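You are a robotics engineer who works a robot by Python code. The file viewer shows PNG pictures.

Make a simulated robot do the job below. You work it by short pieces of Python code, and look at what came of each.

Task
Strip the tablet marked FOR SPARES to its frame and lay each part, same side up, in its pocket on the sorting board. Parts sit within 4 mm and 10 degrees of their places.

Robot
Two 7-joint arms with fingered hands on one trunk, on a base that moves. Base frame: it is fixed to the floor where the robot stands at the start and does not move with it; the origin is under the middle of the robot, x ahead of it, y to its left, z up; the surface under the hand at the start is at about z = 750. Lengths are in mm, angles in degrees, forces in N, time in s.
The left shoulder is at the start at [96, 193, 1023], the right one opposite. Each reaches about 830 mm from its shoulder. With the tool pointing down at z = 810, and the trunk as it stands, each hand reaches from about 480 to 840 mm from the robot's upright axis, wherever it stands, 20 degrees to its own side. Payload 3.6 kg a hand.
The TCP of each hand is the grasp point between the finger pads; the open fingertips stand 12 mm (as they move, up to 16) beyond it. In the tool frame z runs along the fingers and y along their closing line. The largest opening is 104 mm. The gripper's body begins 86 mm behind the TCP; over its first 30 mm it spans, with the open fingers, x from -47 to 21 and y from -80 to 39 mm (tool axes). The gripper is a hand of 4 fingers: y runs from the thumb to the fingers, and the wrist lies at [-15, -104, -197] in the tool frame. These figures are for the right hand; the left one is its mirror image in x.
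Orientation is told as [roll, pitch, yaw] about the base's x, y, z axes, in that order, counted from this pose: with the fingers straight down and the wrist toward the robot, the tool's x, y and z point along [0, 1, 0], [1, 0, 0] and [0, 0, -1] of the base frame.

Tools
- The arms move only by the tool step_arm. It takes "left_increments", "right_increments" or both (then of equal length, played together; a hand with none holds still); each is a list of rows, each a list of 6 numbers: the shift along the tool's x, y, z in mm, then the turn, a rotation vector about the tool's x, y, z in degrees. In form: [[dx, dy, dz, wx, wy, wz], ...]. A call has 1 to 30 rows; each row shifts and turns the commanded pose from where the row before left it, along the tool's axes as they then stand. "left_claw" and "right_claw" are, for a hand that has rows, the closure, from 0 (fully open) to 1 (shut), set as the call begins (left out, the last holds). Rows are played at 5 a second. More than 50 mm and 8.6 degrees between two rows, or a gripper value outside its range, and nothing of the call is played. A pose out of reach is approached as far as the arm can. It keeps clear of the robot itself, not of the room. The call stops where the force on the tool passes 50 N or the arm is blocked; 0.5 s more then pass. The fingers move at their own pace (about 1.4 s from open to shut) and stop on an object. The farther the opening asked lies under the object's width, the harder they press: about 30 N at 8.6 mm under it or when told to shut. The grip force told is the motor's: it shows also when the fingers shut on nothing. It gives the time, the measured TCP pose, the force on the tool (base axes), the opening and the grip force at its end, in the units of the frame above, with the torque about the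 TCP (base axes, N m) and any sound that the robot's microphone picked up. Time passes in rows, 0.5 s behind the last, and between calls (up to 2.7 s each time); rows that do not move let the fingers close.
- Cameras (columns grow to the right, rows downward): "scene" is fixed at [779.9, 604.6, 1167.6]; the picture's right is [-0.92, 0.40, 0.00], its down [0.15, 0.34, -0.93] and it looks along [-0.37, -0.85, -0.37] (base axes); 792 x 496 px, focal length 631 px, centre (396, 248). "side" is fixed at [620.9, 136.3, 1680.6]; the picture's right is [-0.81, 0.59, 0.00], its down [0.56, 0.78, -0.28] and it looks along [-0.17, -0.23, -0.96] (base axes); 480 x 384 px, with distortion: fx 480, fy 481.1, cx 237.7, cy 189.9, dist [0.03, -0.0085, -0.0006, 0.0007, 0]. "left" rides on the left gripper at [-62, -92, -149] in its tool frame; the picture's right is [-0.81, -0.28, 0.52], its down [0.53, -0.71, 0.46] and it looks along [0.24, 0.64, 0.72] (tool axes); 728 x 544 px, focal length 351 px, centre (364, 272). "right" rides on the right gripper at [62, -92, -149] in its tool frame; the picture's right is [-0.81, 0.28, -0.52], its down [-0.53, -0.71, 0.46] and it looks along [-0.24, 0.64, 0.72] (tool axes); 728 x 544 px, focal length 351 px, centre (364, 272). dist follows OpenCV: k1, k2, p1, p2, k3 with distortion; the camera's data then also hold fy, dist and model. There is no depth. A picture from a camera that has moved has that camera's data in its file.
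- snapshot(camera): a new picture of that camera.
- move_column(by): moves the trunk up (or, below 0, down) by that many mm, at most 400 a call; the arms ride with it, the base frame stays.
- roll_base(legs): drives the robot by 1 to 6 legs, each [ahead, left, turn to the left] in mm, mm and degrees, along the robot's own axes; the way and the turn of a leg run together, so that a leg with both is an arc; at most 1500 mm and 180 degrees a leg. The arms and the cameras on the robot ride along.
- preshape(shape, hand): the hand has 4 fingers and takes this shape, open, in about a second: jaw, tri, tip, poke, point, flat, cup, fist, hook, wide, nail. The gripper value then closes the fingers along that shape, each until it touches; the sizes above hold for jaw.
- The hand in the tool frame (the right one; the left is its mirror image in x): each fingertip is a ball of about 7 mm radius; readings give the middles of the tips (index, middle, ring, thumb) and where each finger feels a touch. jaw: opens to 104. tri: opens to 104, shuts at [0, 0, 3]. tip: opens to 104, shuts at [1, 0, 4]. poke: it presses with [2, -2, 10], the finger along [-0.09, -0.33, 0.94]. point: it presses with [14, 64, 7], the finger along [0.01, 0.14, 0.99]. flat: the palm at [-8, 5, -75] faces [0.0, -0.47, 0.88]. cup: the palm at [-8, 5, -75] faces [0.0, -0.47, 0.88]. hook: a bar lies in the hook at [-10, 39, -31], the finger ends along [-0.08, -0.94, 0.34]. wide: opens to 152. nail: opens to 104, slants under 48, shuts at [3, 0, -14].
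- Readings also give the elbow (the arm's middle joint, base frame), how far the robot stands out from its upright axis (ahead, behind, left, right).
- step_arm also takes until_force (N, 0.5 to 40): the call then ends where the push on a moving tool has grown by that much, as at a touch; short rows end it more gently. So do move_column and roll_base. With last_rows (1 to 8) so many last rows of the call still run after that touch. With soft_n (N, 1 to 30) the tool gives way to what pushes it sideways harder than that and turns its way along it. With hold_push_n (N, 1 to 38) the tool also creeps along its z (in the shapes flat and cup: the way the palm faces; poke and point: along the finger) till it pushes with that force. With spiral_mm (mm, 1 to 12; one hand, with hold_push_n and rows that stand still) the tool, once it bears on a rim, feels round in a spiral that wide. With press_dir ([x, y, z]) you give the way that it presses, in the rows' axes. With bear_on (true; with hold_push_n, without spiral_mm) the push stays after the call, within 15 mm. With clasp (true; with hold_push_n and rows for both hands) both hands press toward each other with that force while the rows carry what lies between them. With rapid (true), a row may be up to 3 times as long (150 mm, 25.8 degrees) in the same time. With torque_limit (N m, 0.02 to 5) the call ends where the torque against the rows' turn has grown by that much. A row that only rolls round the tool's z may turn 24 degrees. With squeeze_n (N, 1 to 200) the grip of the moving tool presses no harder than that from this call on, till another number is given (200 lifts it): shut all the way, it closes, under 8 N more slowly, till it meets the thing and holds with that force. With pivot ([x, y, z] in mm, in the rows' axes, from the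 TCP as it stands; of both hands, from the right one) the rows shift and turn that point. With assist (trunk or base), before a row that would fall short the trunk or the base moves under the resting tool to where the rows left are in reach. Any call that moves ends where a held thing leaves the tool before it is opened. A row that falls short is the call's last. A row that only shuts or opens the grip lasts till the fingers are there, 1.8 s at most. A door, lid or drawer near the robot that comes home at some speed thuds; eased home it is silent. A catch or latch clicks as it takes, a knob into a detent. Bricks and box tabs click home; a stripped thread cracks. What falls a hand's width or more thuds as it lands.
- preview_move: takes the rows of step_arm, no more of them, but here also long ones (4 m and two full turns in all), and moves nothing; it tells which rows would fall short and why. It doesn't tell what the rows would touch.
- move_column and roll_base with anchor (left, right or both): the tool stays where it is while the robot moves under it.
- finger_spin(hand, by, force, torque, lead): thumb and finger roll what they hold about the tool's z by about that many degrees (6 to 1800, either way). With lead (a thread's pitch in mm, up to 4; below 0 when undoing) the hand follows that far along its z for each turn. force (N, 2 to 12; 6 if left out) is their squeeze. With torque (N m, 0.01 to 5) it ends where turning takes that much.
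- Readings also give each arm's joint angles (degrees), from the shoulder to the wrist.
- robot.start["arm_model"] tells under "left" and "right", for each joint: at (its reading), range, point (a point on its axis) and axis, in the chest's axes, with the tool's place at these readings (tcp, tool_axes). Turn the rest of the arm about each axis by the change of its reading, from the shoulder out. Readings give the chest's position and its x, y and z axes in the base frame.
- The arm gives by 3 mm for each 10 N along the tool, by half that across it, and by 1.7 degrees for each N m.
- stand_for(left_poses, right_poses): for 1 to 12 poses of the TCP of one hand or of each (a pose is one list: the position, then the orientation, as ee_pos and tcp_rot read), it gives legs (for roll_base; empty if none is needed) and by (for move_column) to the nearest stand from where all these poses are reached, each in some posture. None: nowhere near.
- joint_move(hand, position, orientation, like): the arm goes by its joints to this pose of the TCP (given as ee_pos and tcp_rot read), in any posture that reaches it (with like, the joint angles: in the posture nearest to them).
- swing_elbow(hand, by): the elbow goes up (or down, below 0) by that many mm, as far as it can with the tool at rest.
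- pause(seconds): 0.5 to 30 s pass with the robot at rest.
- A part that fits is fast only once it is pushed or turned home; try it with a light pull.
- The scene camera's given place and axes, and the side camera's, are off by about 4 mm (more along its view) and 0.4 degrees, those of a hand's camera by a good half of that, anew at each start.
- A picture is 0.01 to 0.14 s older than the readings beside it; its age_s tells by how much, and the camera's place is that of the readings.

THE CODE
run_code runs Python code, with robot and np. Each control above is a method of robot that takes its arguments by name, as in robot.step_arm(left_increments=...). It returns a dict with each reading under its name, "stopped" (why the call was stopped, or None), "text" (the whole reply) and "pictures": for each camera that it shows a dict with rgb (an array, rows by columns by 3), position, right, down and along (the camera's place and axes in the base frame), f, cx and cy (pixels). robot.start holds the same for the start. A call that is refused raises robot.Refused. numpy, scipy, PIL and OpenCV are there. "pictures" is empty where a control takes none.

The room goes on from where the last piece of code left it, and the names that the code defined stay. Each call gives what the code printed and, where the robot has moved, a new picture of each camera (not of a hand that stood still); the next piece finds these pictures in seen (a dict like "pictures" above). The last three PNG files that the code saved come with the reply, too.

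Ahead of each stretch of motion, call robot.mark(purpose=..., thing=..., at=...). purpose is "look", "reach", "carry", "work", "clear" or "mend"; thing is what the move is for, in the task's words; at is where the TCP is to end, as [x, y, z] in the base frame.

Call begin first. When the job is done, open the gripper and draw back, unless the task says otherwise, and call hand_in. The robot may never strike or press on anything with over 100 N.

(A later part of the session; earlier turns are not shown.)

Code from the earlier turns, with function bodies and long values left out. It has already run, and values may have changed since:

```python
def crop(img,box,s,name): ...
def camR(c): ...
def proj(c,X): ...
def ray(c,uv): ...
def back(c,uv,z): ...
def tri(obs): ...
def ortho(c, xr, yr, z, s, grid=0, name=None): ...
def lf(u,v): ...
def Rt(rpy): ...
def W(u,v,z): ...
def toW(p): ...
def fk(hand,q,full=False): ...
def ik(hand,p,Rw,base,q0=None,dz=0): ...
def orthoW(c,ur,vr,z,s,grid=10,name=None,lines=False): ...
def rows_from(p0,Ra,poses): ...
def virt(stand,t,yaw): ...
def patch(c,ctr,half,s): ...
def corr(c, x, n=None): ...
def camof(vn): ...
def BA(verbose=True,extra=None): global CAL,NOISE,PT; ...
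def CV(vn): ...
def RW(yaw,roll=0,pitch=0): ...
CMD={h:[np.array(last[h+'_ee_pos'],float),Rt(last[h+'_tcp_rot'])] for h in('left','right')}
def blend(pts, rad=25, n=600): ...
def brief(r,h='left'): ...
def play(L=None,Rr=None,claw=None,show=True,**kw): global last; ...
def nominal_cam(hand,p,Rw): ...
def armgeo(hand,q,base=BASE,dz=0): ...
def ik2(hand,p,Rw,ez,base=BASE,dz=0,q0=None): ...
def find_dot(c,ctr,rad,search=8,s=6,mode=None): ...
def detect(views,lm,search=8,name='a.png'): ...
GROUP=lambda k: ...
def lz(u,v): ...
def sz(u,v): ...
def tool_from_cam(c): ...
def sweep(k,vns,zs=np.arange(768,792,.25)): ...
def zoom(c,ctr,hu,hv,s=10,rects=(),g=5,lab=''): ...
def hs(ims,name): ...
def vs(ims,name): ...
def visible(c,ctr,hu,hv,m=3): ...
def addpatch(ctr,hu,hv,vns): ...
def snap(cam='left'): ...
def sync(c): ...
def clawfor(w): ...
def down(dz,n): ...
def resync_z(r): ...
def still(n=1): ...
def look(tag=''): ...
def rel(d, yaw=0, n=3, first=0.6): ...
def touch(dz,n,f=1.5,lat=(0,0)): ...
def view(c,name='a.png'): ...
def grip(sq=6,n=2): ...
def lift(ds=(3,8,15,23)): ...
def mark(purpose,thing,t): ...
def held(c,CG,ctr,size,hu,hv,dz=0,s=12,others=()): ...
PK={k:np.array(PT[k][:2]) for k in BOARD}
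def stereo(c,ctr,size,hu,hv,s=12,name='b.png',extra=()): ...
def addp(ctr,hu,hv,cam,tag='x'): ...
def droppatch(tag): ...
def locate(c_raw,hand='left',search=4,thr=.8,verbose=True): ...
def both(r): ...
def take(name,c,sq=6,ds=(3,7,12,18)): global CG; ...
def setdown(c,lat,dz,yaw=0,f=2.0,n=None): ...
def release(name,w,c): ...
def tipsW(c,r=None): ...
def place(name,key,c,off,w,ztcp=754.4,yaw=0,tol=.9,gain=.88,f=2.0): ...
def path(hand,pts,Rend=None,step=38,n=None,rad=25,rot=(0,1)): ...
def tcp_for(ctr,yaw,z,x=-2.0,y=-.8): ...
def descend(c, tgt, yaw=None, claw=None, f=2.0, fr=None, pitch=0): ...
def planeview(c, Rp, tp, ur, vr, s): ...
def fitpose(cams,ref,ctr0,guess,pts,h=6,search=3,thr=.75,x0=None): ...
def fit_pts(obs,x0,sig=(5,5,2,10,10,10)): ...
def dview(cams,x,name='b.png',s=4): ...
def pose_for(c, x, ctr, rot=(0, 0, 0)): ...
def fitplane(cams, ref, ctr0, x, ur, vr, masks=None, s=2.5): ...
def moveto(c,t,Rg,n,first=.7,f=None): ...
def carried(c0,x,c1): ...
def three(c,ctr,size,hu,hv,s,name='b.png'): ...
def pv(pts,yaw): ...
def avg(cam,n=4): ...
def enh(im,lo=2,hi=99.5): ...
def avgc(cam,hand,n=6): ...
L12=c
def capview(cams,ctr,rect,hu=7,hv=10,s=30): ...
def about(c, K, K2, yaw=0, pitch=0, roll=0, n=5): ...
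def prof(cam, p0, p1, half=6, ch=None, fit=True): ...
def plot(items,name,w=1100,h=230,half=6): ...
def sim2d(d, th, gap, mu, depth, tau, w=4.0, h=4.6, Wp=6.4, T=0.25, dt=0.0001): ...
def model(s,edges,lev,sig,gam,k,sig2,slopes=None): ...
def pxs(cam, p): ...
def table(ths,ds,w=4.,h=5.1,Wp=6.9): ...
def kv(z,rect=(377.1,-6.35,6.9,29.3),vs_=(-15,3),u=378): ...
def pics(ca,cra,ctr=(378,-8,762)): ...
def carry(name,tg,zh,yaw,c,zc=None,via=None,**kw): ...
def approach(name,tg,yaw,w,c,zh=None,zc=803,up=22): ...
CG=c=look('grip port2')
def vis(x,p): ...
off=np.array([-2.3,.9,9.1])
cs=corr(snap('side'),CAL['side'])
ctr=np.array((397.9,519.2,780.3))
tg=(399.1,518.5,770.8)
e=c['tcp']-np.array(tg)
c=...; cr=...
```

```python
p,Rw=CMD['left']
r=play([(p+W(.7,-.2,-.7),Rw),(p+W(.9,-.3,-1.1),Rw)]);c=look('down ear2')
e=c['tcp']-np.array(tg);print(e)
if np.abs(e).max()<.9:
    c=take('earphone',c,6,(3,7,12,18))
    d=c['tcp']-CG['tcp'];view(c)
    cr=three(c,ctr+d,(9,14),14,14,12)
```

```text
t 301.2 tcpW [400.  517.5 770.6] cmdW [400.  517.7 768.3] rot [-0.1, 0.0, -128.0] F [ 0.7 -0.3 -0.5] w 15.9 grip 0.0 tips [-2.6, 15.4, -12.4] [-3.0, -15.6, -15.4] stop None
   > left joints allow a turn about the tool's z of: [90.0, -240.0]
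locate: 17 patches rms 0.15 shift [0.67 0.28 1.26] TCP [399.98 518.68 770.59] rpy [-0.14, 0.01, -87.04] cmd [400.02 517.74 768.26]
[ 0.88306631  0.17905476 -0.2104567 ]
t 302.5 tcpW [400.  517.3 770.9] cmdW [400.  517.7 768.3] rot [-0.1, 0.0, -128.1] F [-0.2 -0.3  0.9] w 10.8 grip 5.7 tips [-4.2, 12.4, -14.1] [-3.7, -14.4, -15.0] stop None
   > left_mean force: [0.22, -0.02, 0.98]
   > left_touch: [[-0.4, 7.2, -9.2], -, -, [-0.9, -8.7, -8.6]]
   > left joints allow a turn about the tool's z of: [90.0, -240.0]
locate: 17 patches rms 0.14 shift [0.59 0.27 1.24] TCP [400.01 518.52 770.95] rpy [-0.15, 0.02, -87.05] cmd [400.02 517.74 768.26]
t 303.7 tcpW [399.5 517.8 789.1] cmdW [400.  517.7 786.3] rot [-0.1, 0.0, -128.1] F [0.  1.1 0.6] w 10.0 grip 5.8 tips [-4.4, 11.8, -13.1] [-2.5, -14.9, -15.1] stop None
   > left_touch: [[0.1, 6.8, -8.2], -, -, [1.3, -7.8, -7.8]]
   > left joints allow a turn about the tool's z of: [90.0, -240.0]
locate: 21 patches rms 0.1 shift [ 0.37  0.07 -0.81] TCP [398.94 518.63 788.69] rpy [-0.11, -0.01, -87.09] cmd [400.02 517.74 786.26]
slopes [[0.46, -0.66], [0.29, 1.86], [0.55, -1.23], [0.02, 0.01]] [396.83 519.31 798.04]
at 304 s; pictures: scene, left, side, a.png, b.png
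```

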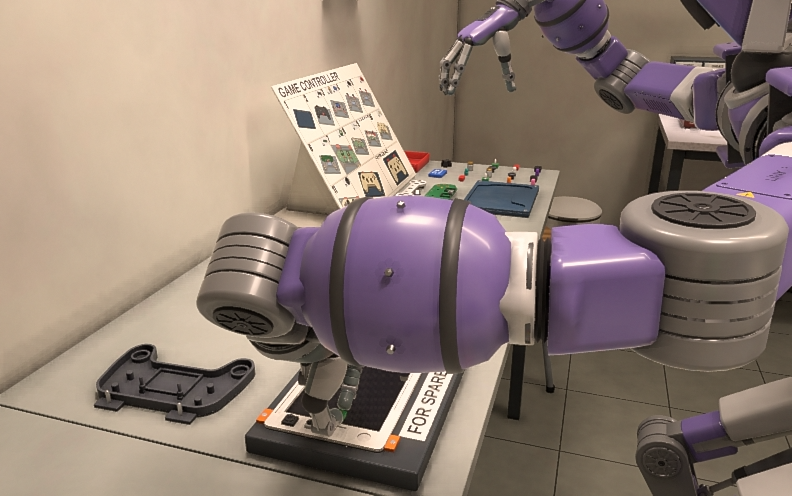

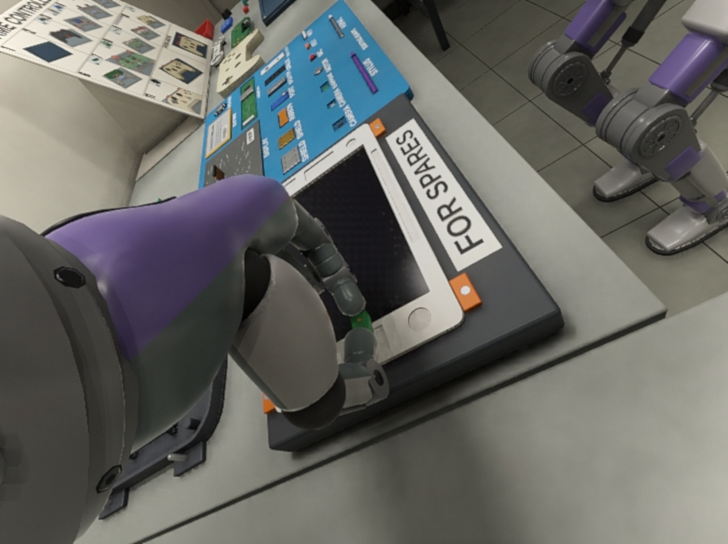

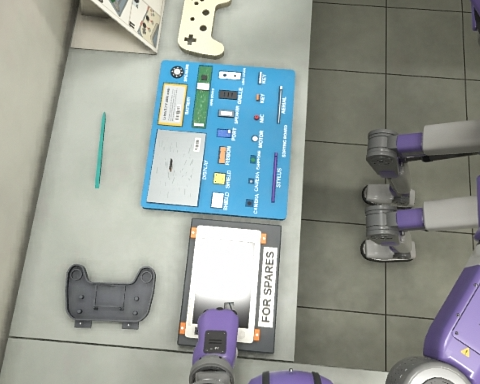

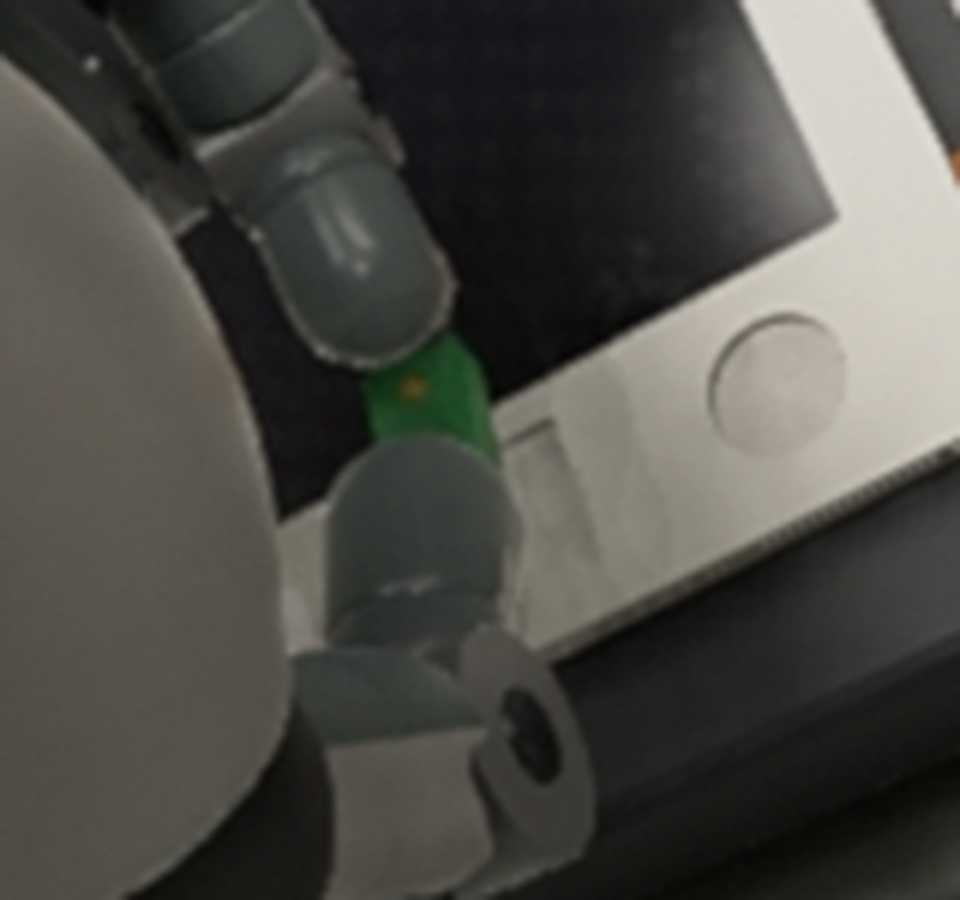

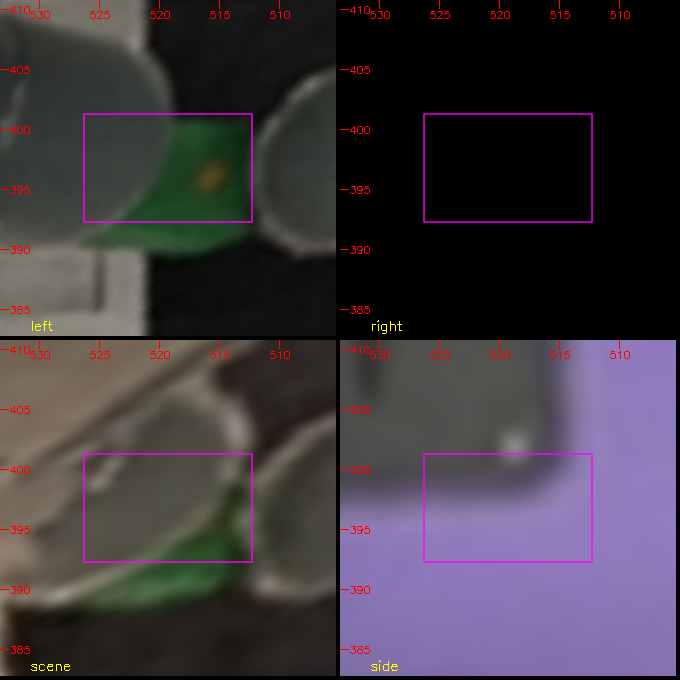

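```python
off=np.array([-2.2,.7,9.2])
c=carry('earphone',PK['ear']-off[:2]+[.4,.6],762,-87,c)
cr=three(c,c['tcp']+off,(9,14),14,14,12);view(c)
hs([zoom(x,(*PK['mic'],763.6),12,14,12,[(*PK['mic'],8.8)],lab=n) for x,n in ((c,'left'),(cr,'right'))],'c.png')
print(((PK['mic']-toW(c['position'])[:2])/(c['position'][2]-763.6)).round(2))
```

```text
t 306.9 tcpW [381.6 177.6 759.8] cmdW [379.5 177.5 762. ] rot [0.1, 0.3, -128.1] F [-0.8  0.1  0.7] w 10.1 grip 5.8 tips [-3.1, 11.8, -13.2] [-3.4, -13.3, -14.5] stop None
   > left_touch: [[1.2, 6.0, -7.9], -, -, [0.9, -8.3, -6.9]]
   > left joints allow a turn about the tool's z of: [150.0, -180.0]
locate: 21 patches rms 0.13 shift [ 0.06  1.61 -1.04] TCP [381.41 177.15 759.83] rpy [0.16, 0.32, -87.04] cmd [379.49 177.55 762.  ]
slopes [[0.46, -0.65], [0.23, 0.85], [0.46, -2.0], [0.0, -0.37]] [379.21 177.85 769.03]
[ 0.43 -1.25]
at 307 s; pictures: scene, left, side, b.png, a.png, c.png
```

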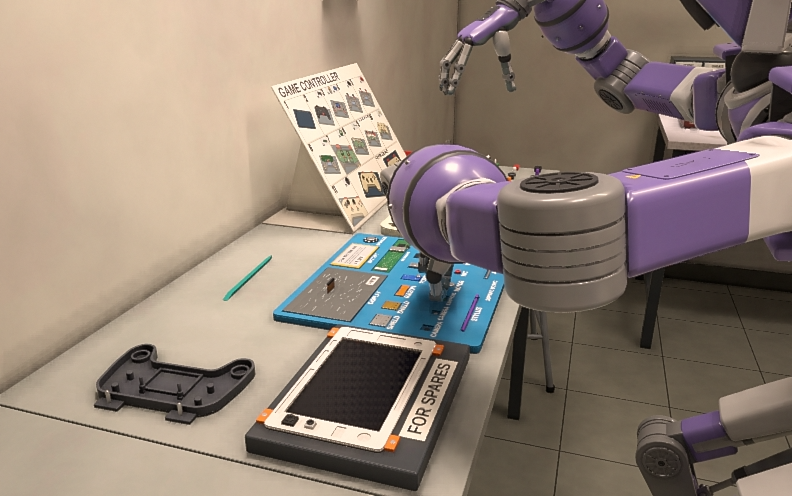

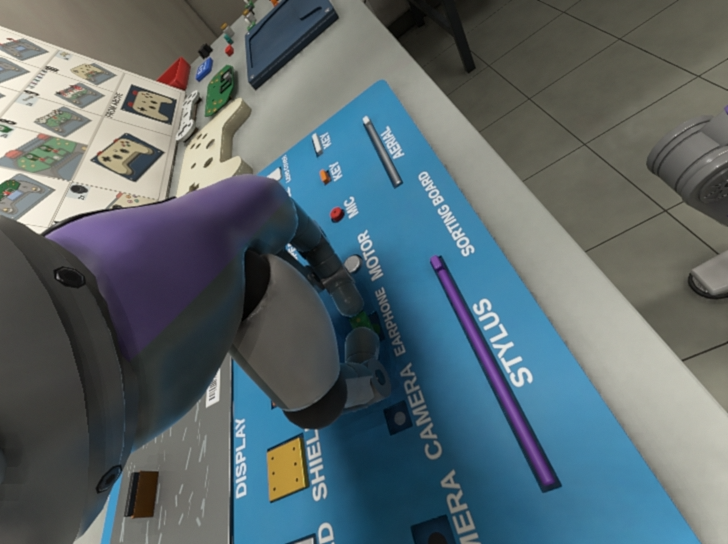

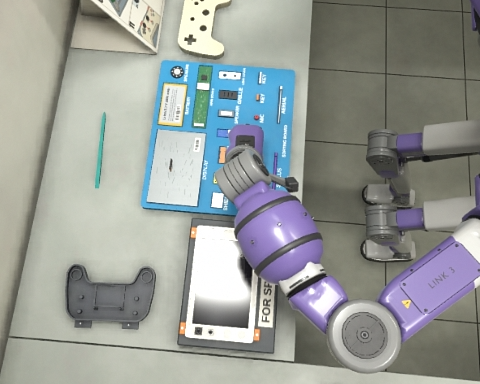

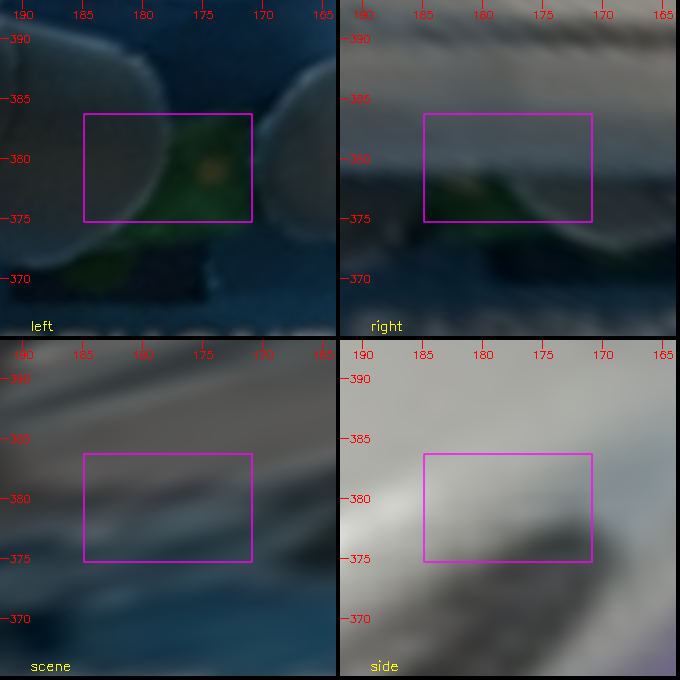

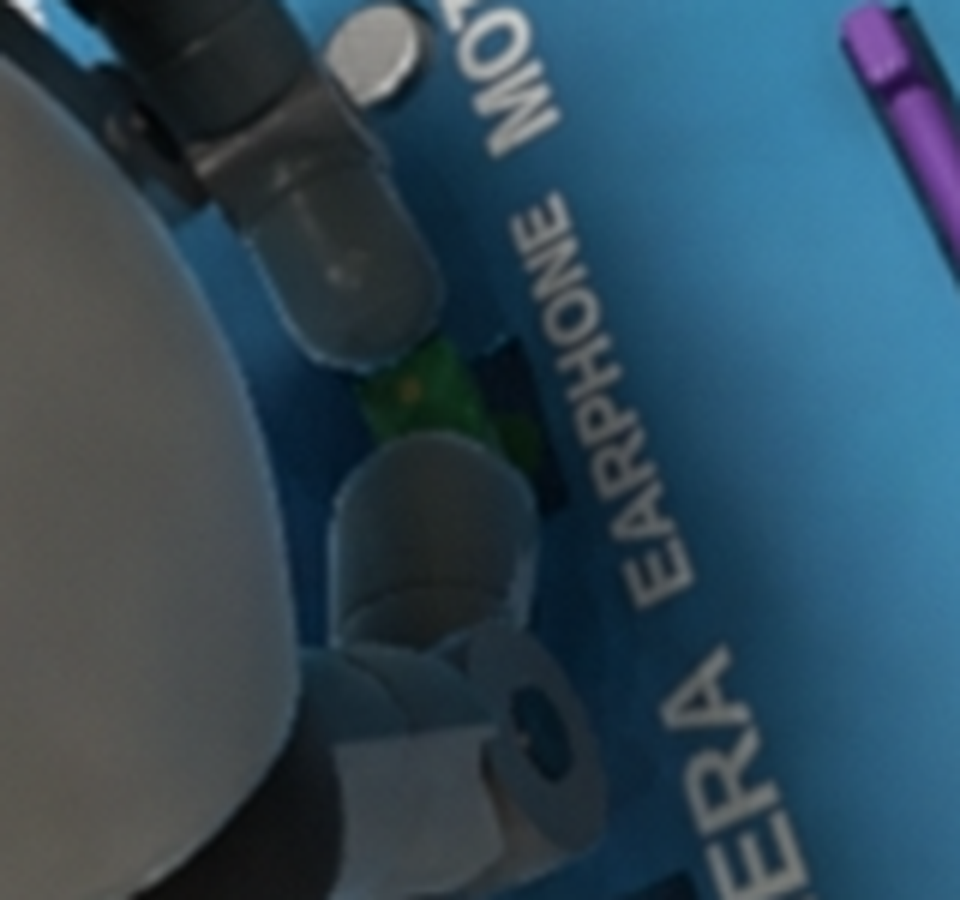

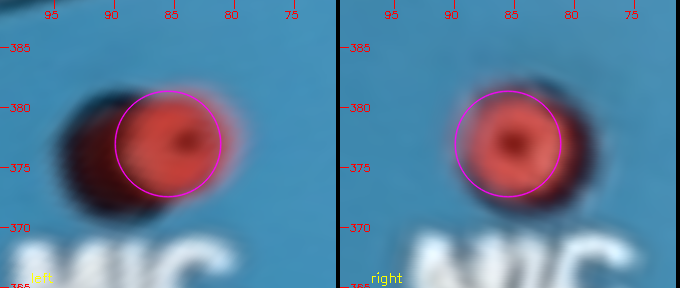

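```python
p,Rw=CMD['left'];mark('carry','earphone',(379.3,177,754.7))
r=play([(p+W(-2.2,-.1,-.5),Rw),(p+W(-3.8,-.1,-1.4),Rw),(p+W(-4.2,-.1,-2.2),Rw)],until_force=2)
c=look('ear mid')
cr=three(c,c['tcp']+off,(9,14),14,14,12);view(c)
```

```text
t 307.7 tcpW [377.7 177.2 758.3] cmdW [375.3 177.4 759.8] rot [0.4, 0.3, -127.9] F [ 0.3 -0.2 -0.3] w 10.1 grip 5.4 tips [-3.1, 11.8, -13.2] [-3.4, -13.3, -14.5] stop None
   > left_touch: [[1.2, 5.7, -7.9], -, -, [0.3, -8.6, -7.0]]
   > left joints allow a turn about the tool's z of: [150.0, -180.0]
locate: 21 patches rms 0.13 shift [ 0.3   0.3  -1.38] TCP [377.78 177.22 757.86] rpy [0.25, 0.33, -87.06] cmd [375.29 177.45 759.8 ]
slopes [[0.47, -0.65], [0.22, 0.85], [0.45, -1.99], [-0.0, -0.37]] [375.58 177.92 767.06]
at 308 s; pictures: scene, side, b.png, a.png
```

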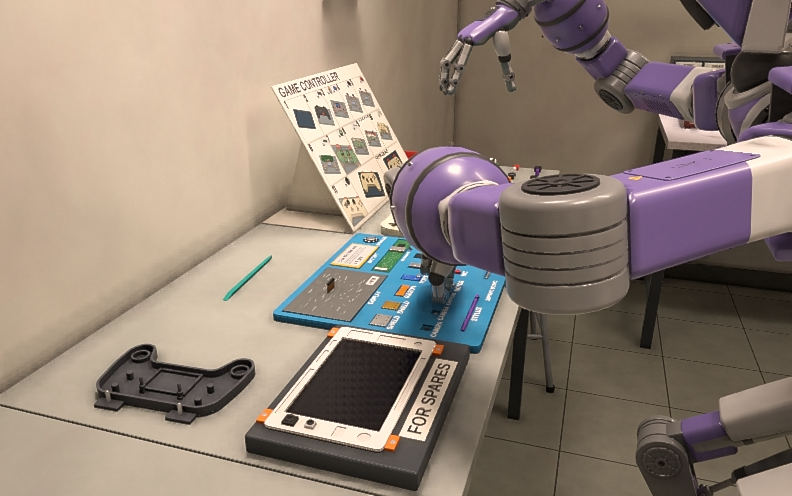

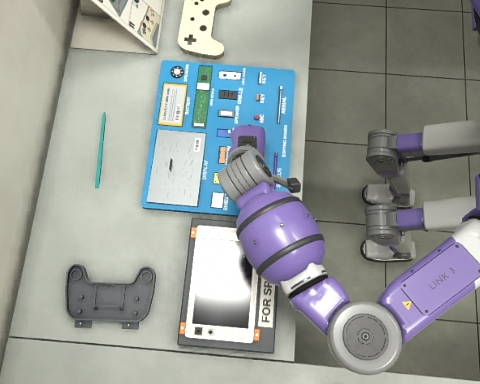

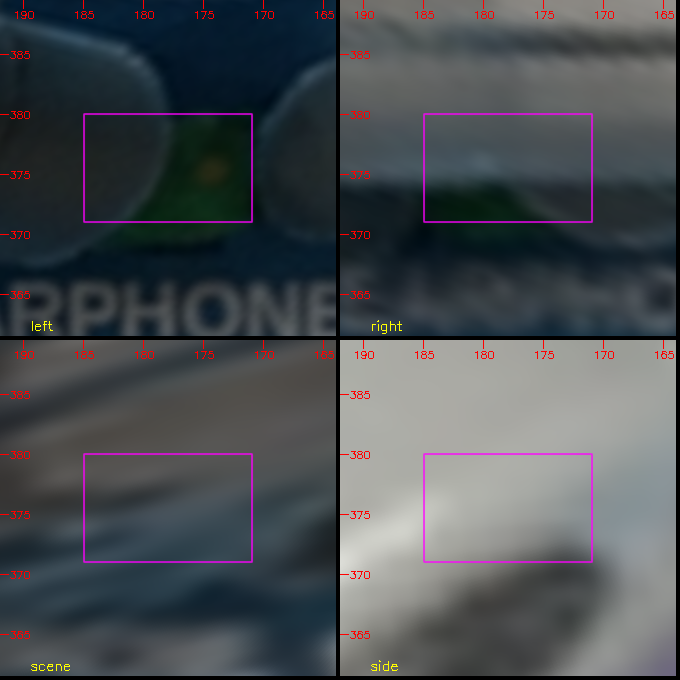

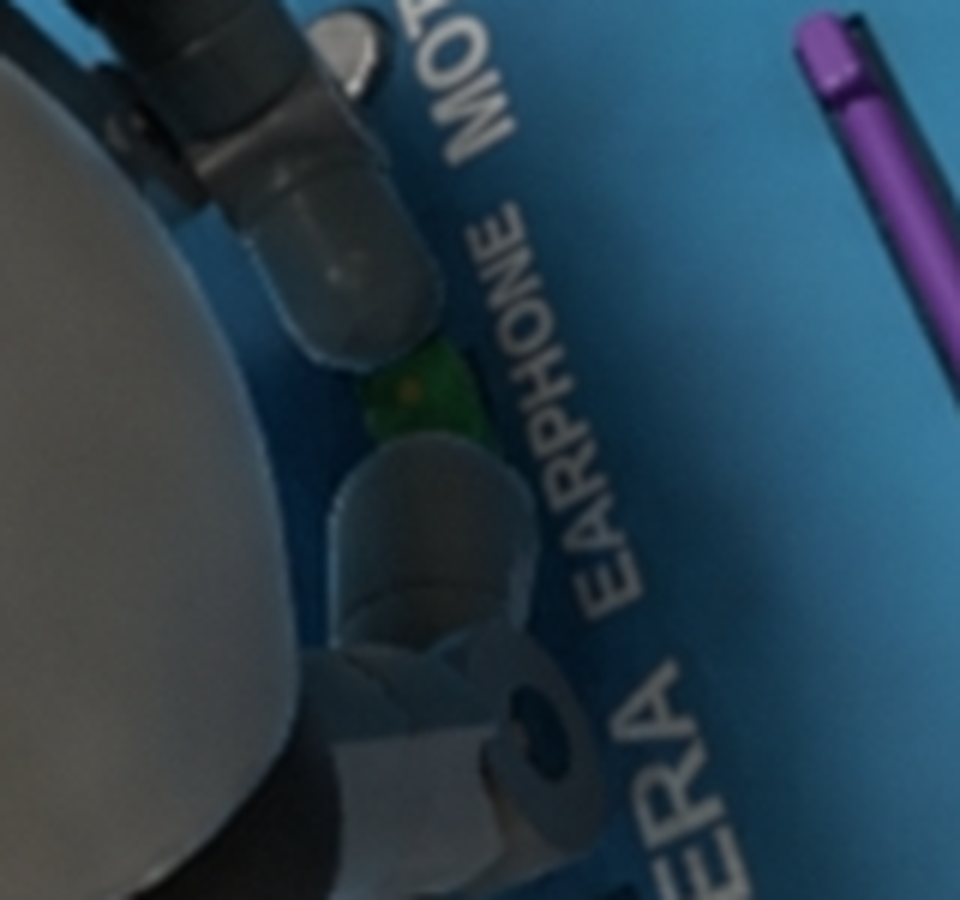

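```python
p,Rw=CMD['left']
r=play([(p+W(.5,-.1,-.9),Rw),(p+W(1.1,-.1,-1.8),Rw),(p+W(1.5,-.1,-2.5),Rw),(p+W(1.7,-.1,-3.1),Rw)],until_force=2)
c=look('ear down');e=(c['tcp']+off)[:2]-PK['ear'];print(e,c['tcp'])
if np.abs(e).max()<.9 and c['tcp'][2]<755.8: c=release('earphone',16,c)
cr=three(c,(*PK['ear'],764.1),(9,14),14,14,12);view(c)
```

```text
t 309.0 tcpW [378.7 178.4 755.7] cmdW [377.  177.3 756.7] rot [0.2, 0.4, -128.2] F [0.2 0.5 1.1] w 10.3 grip 6.1 tips [-3.1, 10.7, -14.0] [-3.4, -13.3, -14.5] stop None
   > left_touch: [[-0.5, 6.1, -8.4], -, -, [-0.1, -8.6, -8.1]]
   > left joints allow a turn about the tool's z of: [150.0, -180.0]
locate: 21 patches rms 0.13 shift [ 0.21  0.73 -0.32] TCP [379.5  177.42 754.8 ] rpy [0.2, 0.31, -87.08] cmd [376.99 177.35 756.7 ]
[0.40369267 0.4748928 ] [379.49645581 177.42035252 754.79792825]
t 310.1 tcpW [378.7 178.4 755.6] cmdW [377.  177.3 756.7] rot [0.3, 0.3, -128.2] F [-0.2 -0.2 -1.2] w 16.6 grip 0.0 tips [-2.8, 14.3, -13.6] [-3.0, -16.7, -15.6] stop None
   > left_mean force: [-0.09, 0.01, 0.41]
   > left joints allow a turn about the tool's z of: [150.0, -180.0]
locate: 21 patches rms 0.13 shift [ 0.19  0.81 -0.33] TCP [379.5  177.45 754.72] rpy [0.23, 0.31, -87.06] cmd [376.99 177.35 756.7 ]
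slopes [[0.46, -0.65], [0.22, 0.84], [0.45, -1.97], [-0.0, -0.37]] [376.89 177.65 764.1 ]
at 310 s; pictures: scene, left, side, b.png, a.png
```

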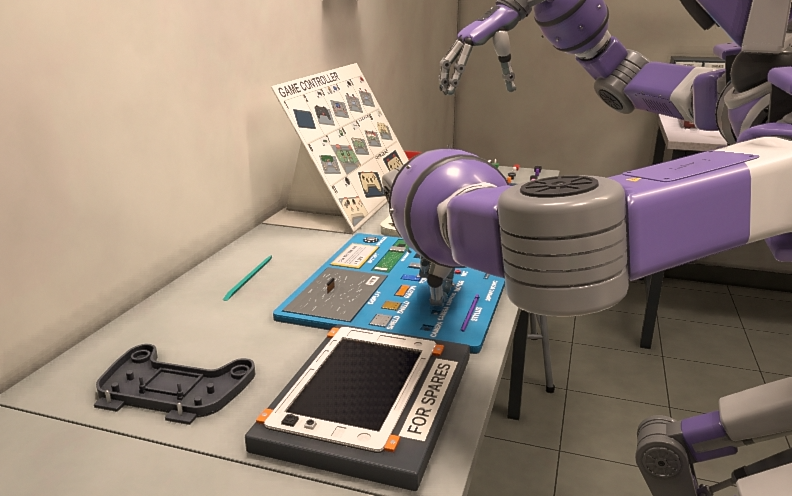

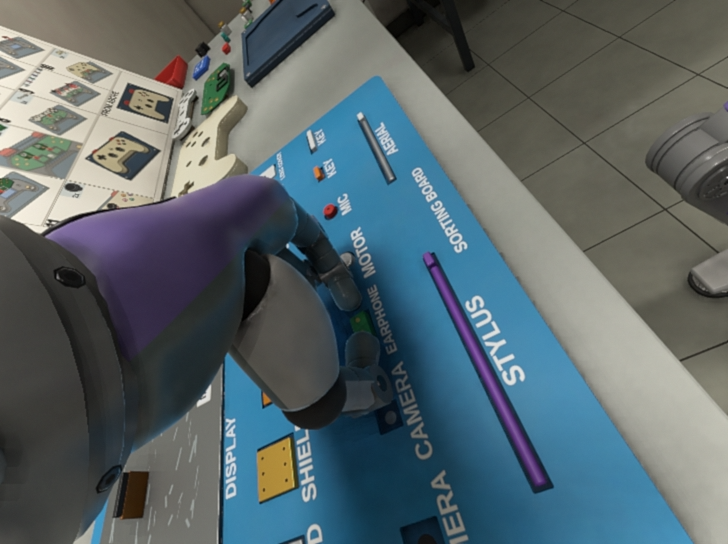

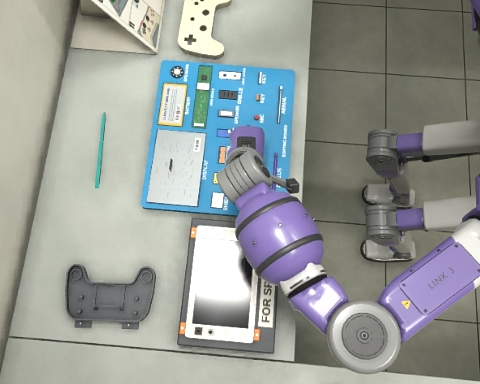

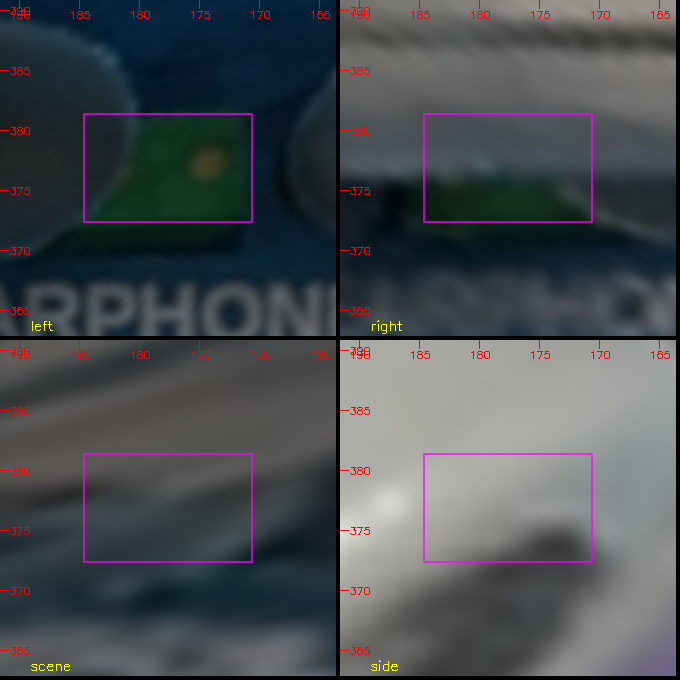

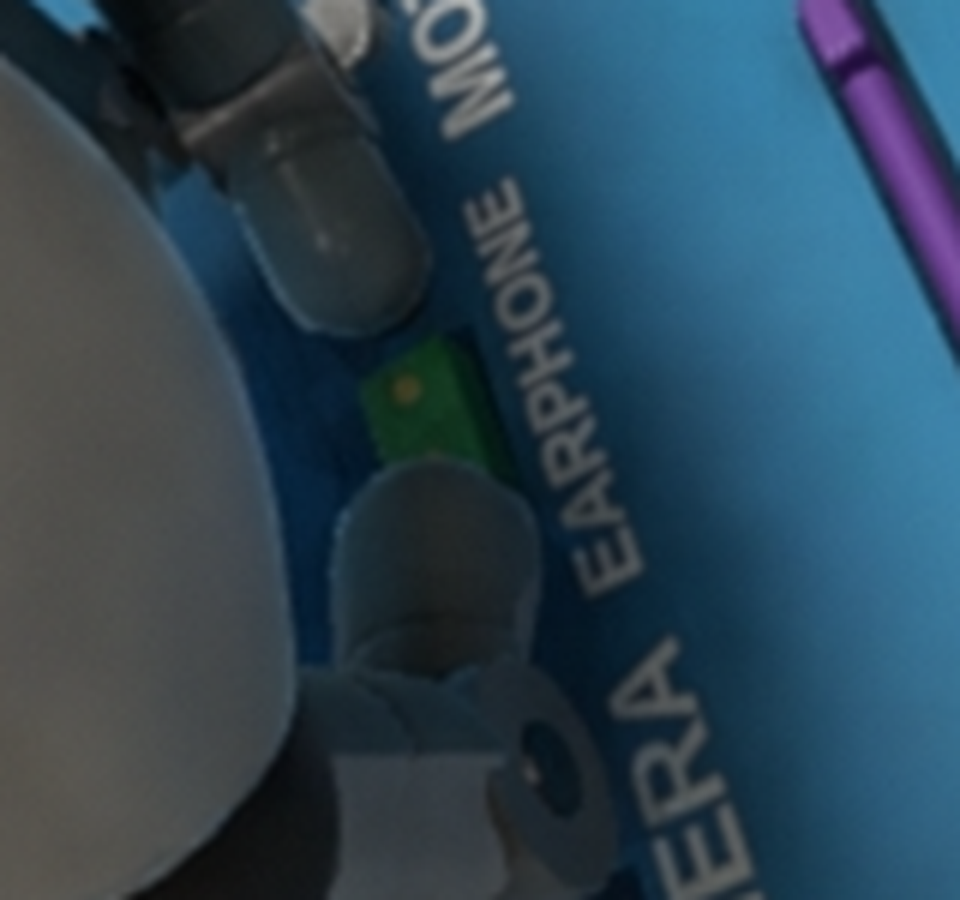

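```python
ctr=np.array((428.2,519.2,778.9));tg=tcp_for(ctr,-87,769.8,0.0,-.8);print(tg)
c=approach('camera',(tg[0],tg[1]-.3,tg[2]),-87,13.0,c,zh=776.5,zc=795,up=16)
cr=three(c,ctr,(9,9),14,14,12);print(tipsW(c))
cs=corr(snap('side'),CAL['side'])
hs([zoom(x,(*PK['ear'],764.1),12,14,12,[(*PK['ear'],9,14)],lab=n) for x,n in ((cr,'right'),(cs,'side'))]+[zoom(x,(439,519.2,778.9),22,14,12,[(428.2,519.2,9,9),(450.1,519.2,13,13)]) for x in (L12,)],'c.png')
```

```text
(np.float64(428.24186876499436), np.float64(518.4010963721964), 769.8)
t 313.3 tcpW [425.4 517.4 776.2] cmdW [428.2 518.1 776.5] rot [0.1, -0.2, -127.9] F [ 0.1 -0.2 -0.4] w 12.8 grip 0.1 tips [-3.2, 14.0, -13.4] [-2.4, -15.4, -15.6] stop None
   > left joints allow a turn about the tool's z of: [40.0, -260.0]
[119.4, 61.3, -87.2, 52.8, 126.3, -88.8, -97.1] [155. 552. 999.]
locate: 20 patches rms 0.13 shift [ 0.85  0.85 -1.09] TCP [426.22 517.48 776.75] rpy [0.11, -0.08, -86.86] cmd [428.24 518.1  776.5 ]
slopes [[0.47, -0.62], [0.36, 1.76], [0.6, -1.17], [0.05, 0.01]] [428.2 519.2 778.9]
[array([423.8, 503.3, 790.2]), array([422.9, 532.7, 792.3])]
at 313 s; pictures: scene, left, side, b.png, c.png
```

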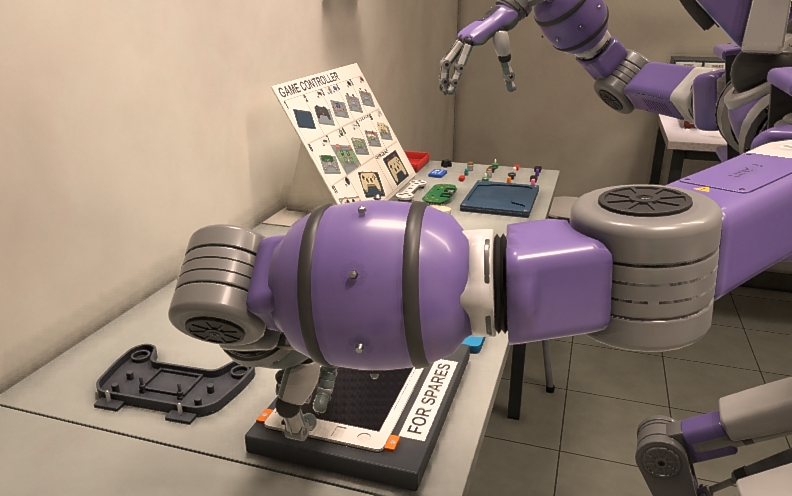

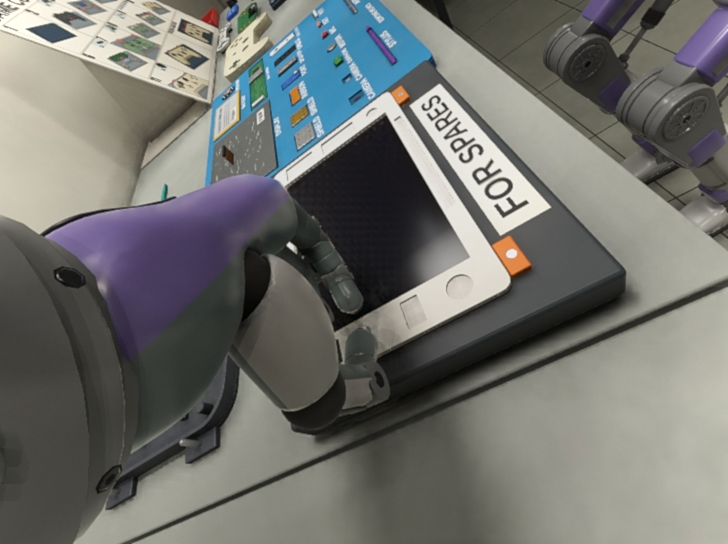

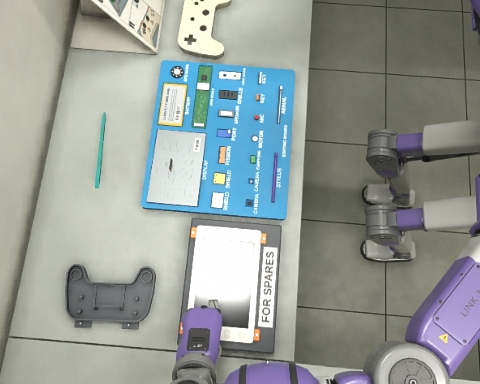

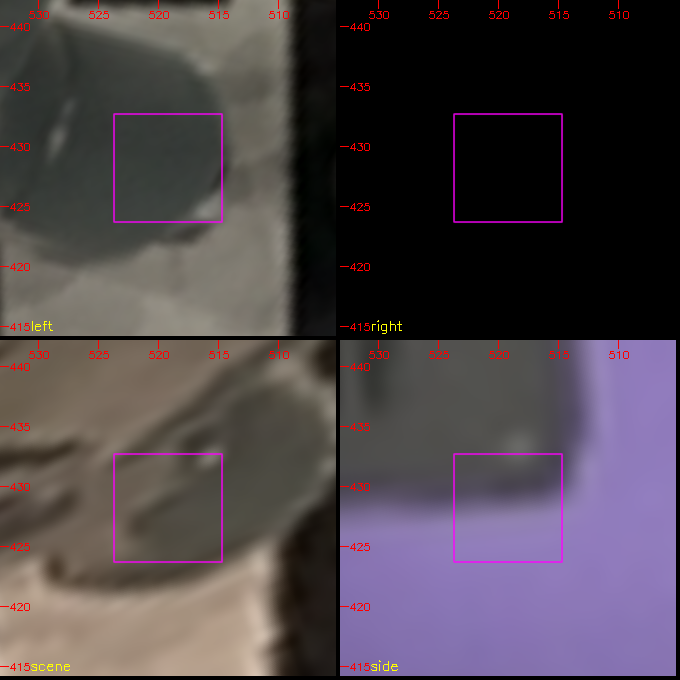

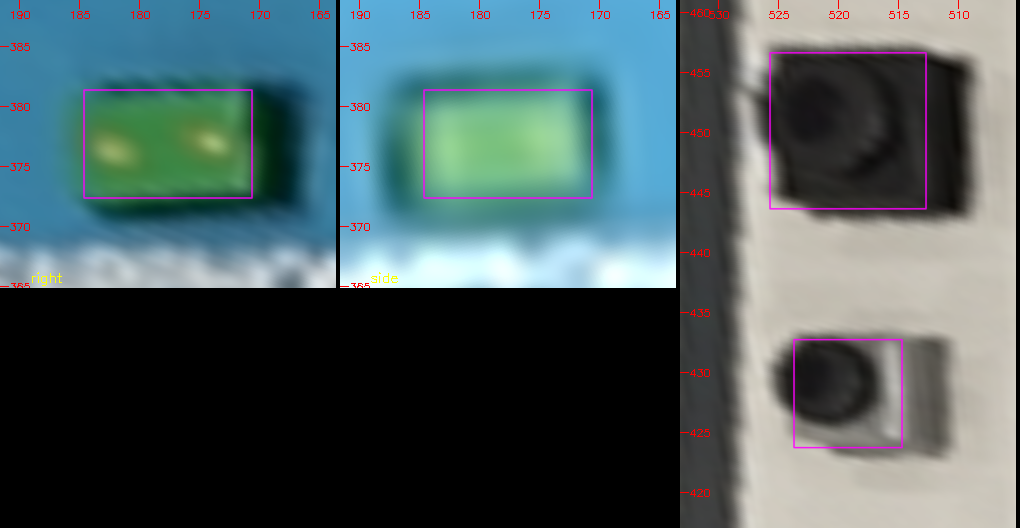

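```python
ctr=np.array((428.4,519.2,778.9));tg=(428.3,518.4,769.8)
r=descend(c,tg,-87,f=2.0,fr=[.2,.45,.75,.92,1]);c=look('down cam2')
e=c['tcp']-np.array(tg);print(e)
cr=three(c,ctr,(9,9),14,14,12)
```

```text
t 314.5 tcpW [427.1 517.4 771.4] cmdW [429.7 518.8 769.7] rot [0.1, -0.2, -127.9] F [-0.7 -0.2  0.5] w 13.1 grip 0.1 tips [-3.2, 14.0, -13.4] [-2.4, -15.4, -15.6] stop None
   > left_touch: [[-5.4, 10.1, -5.6], -, -, -]
   > left joints allow a turn about the tool's z of: [30.0, -260.0]
locate: 18 patches rms 0.14 shift [-0.04  1.01  0.64] TCP [427.43 518.01 770.52] rpy [0.21, -0.1, -86.84] cmd [429.72 518.83 769.7 ]
[-0.87492504 -0.39494917  0.71844679]
slopes [[0.49, -0.65], [0.36, 1.76], [0.6, -1.17], [0.06, 0.01]] [428.4 519.2 778.9]
at 315 s; pictures: scene, left, side, b.png
```

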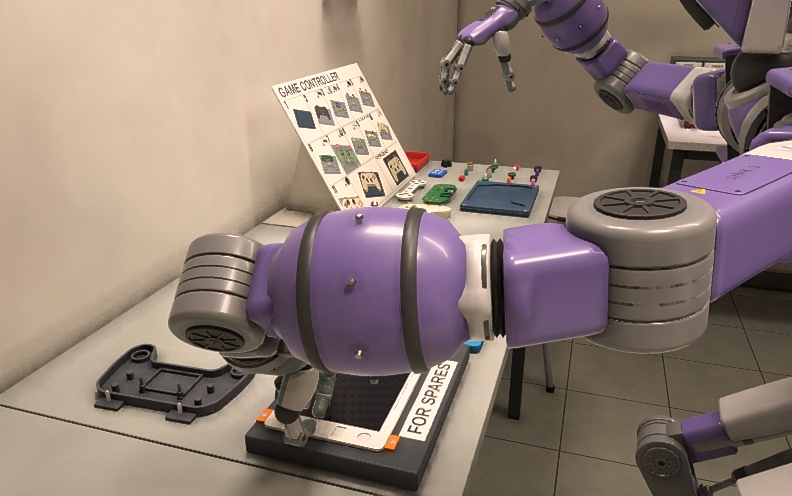

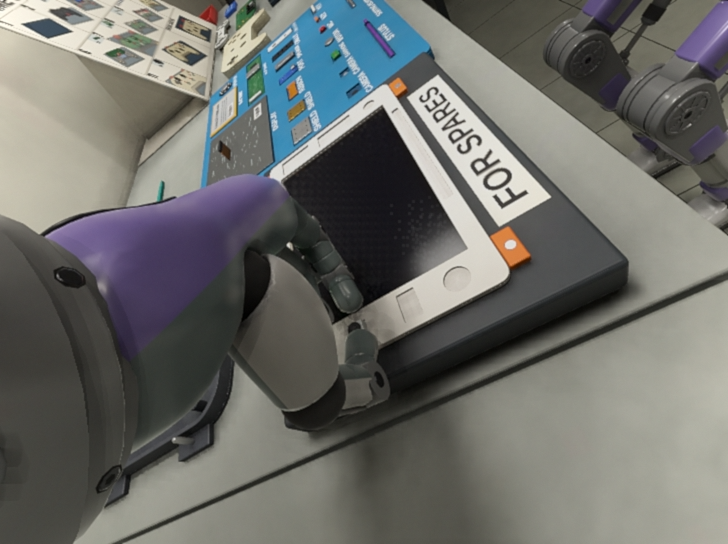

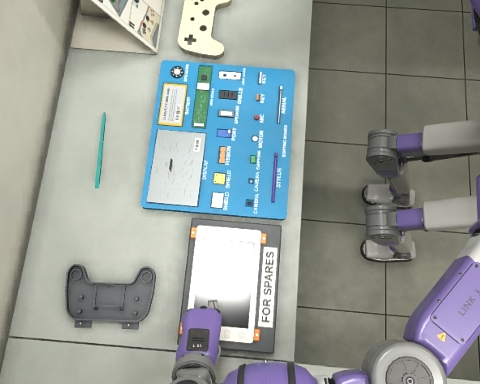

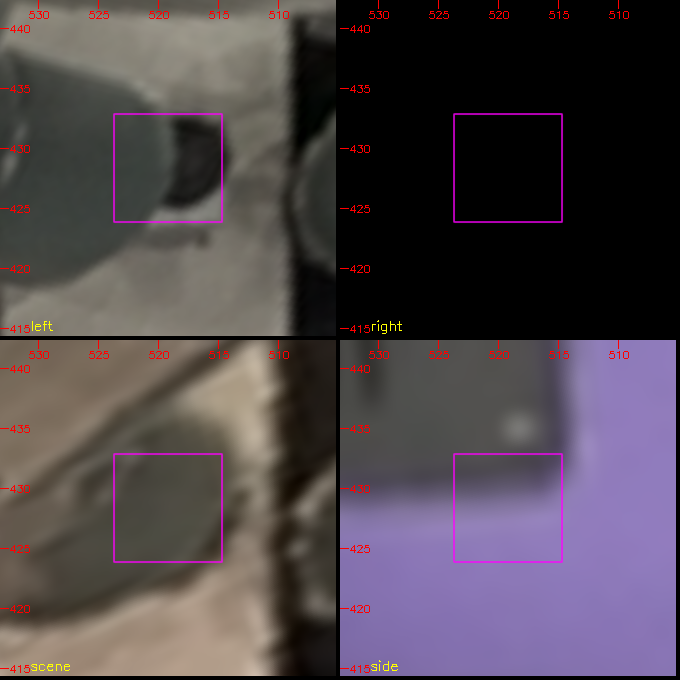

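```python
p,Rw=CMD['left']
r=play([(p+W(.4,.6,.2),Rw),(p+W(.6,.7,-.3),Rw),(p+W(.6,.7,-.8),Rw)],claw=clawfor(9.0));c=look('down cam2b')
e=c['tcp']-np.array(tg);print(e)
if np.abs(e).max()<1.0:
    mark('work','camera',c['tcp']);r=grip(6);CG=c=look('grip cam2')
cr=three(c,ctr,(9,9),14,14,12)
```

```text
t 316.0 tcpW [427.4 518.1 770.2] cmdW [430.3 519.5 768.9] rot [0.1, -0.2, -127.9] F [0.  0.1 0. ] w 9.0 grip 0.1 tips [-2.6, 12.0, -12.5] [-2.9, -13.6, -14.8] stop stopped in row 3 (left hand): the held thing left the tool; the commanded pose is now the measured one
   > left_touch: [[-7.4, 8.8, -5.4], -, -, -]
   > left joints allow a turn about the tool's z of: [30.0, -260.0]
   > stopped in row 3 (left hand): the held thing left the tool; the commanded pose is now the measured one
locate: 18 patches rms 0.15 shift [-0.7   0.87  0.78] TCP [428.25 519.   770.31] rpy [0.16, -0.1, -86.86] cmd [430.32 519.53 768.9 ]
[-0.04802397  0.60093443  0.5102462 ]
t 317.3 tcpW [427.4 517.8 770.4] cmdW [430.3 519.5 768.9] rot [0.1, -0.2, -127.9] F [ 0.7 -1.7  2. ] w 4.3 grip 6.4 tips [-4.1, 7.9, -14.1] [-3.0, -11.1, -14.1] stop None
   > left_mean force: [-0.12, -0.14, 1.19]
   > left_touch: [[-1.1, 4.1, -7.9], -, -, [-0.2, -6.0, -7.5]]
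   > left joints allow a turn about the tool's z of: [30.0, -260.0]
locate: 18 patches rms 0.16 shift [-0.69  0.9   0.84] TCP [428.36 518.75 770.55] rpy [0.14, -0.1, -86.85] cmd [430.32 519.53 768.9 ]
slopes [[0.48, -0.65], [0.36, 1.76], [0.6, -1.17], [0.06, 0.01]] [428.4 519.2 778.9]
at 317 s; pictures: scene, left, side, b.png
```

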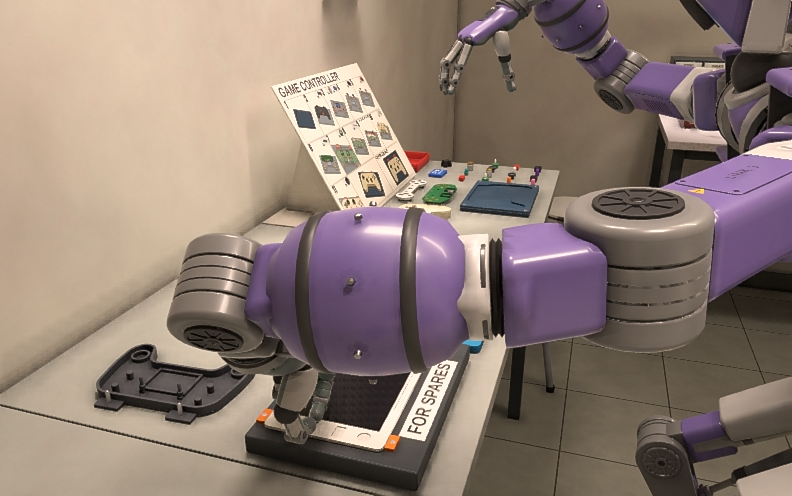

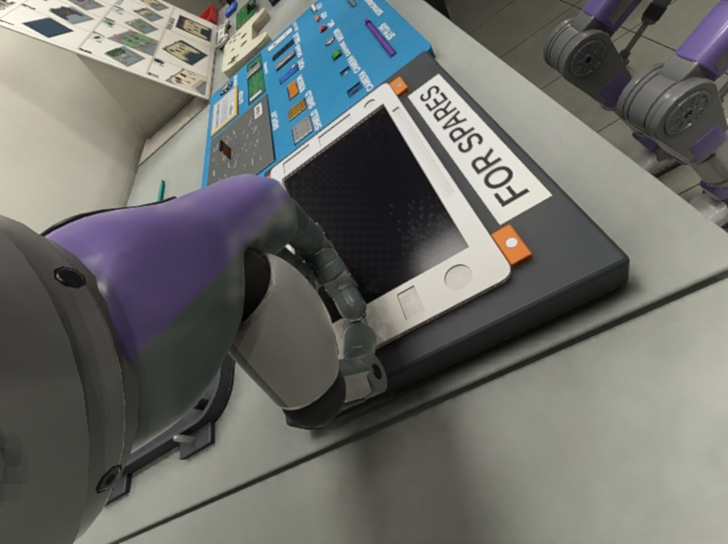

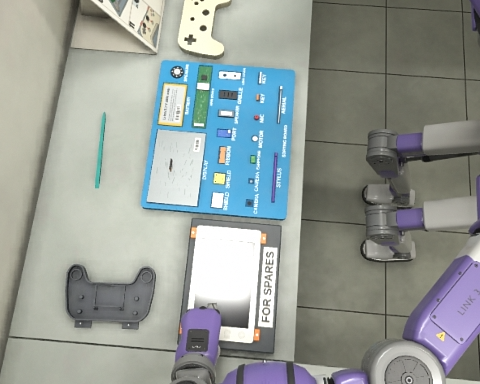

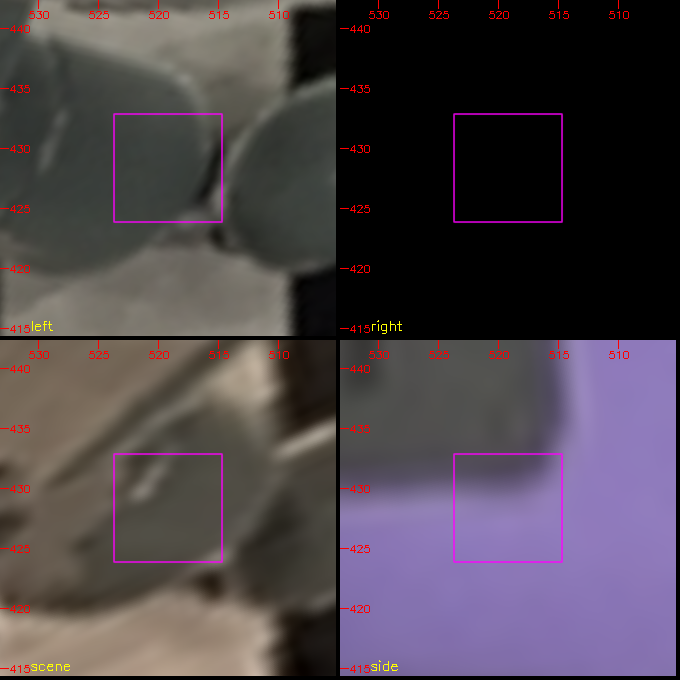

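```python
sync(CG);mark('carry','camera',CG['tcp']+[0,0,18])
r=lift((3,7,12,18));c=look('lift cam2')
d=c['tcp']-CG['tcp'];view(c)
cr=three(c,ctr+d,(9,9),14,14,12)
```

```text
t 318.6 tcpW [427.9 518.8 788.5] cmdW [428.4 518.8 788.5] rot [0.1, -0.2, -127.9] F [-0.9  0.1  0.9] w 3.8 grip 5.6 tips [-4.1, 7.9, -14.1] [-3.0, -11.1, -14.1] stop None
   > left_touch: [[-0.2, 3.4, -7.3], -, -, [1.7, -6.5, -8.1]]
   > left joints allow a turn about the tool's z of: [30.0, -260.0]
locate: 22 patches rms 0.13 shift [ 0.69  1.54 -0.28] TCP [427.86 519.37 788.44] rpy [0.11, -0.06, -86.8] cmd [428.36 518.75 788.55]
slopes [[0.48, -0.65], [0.38, 1.85], [0.63, -1.23], [0.06, 0.01]] [427.9  519.82 796.79]
at 319 s; pictures: scene, left, side, a.png, b.png
```

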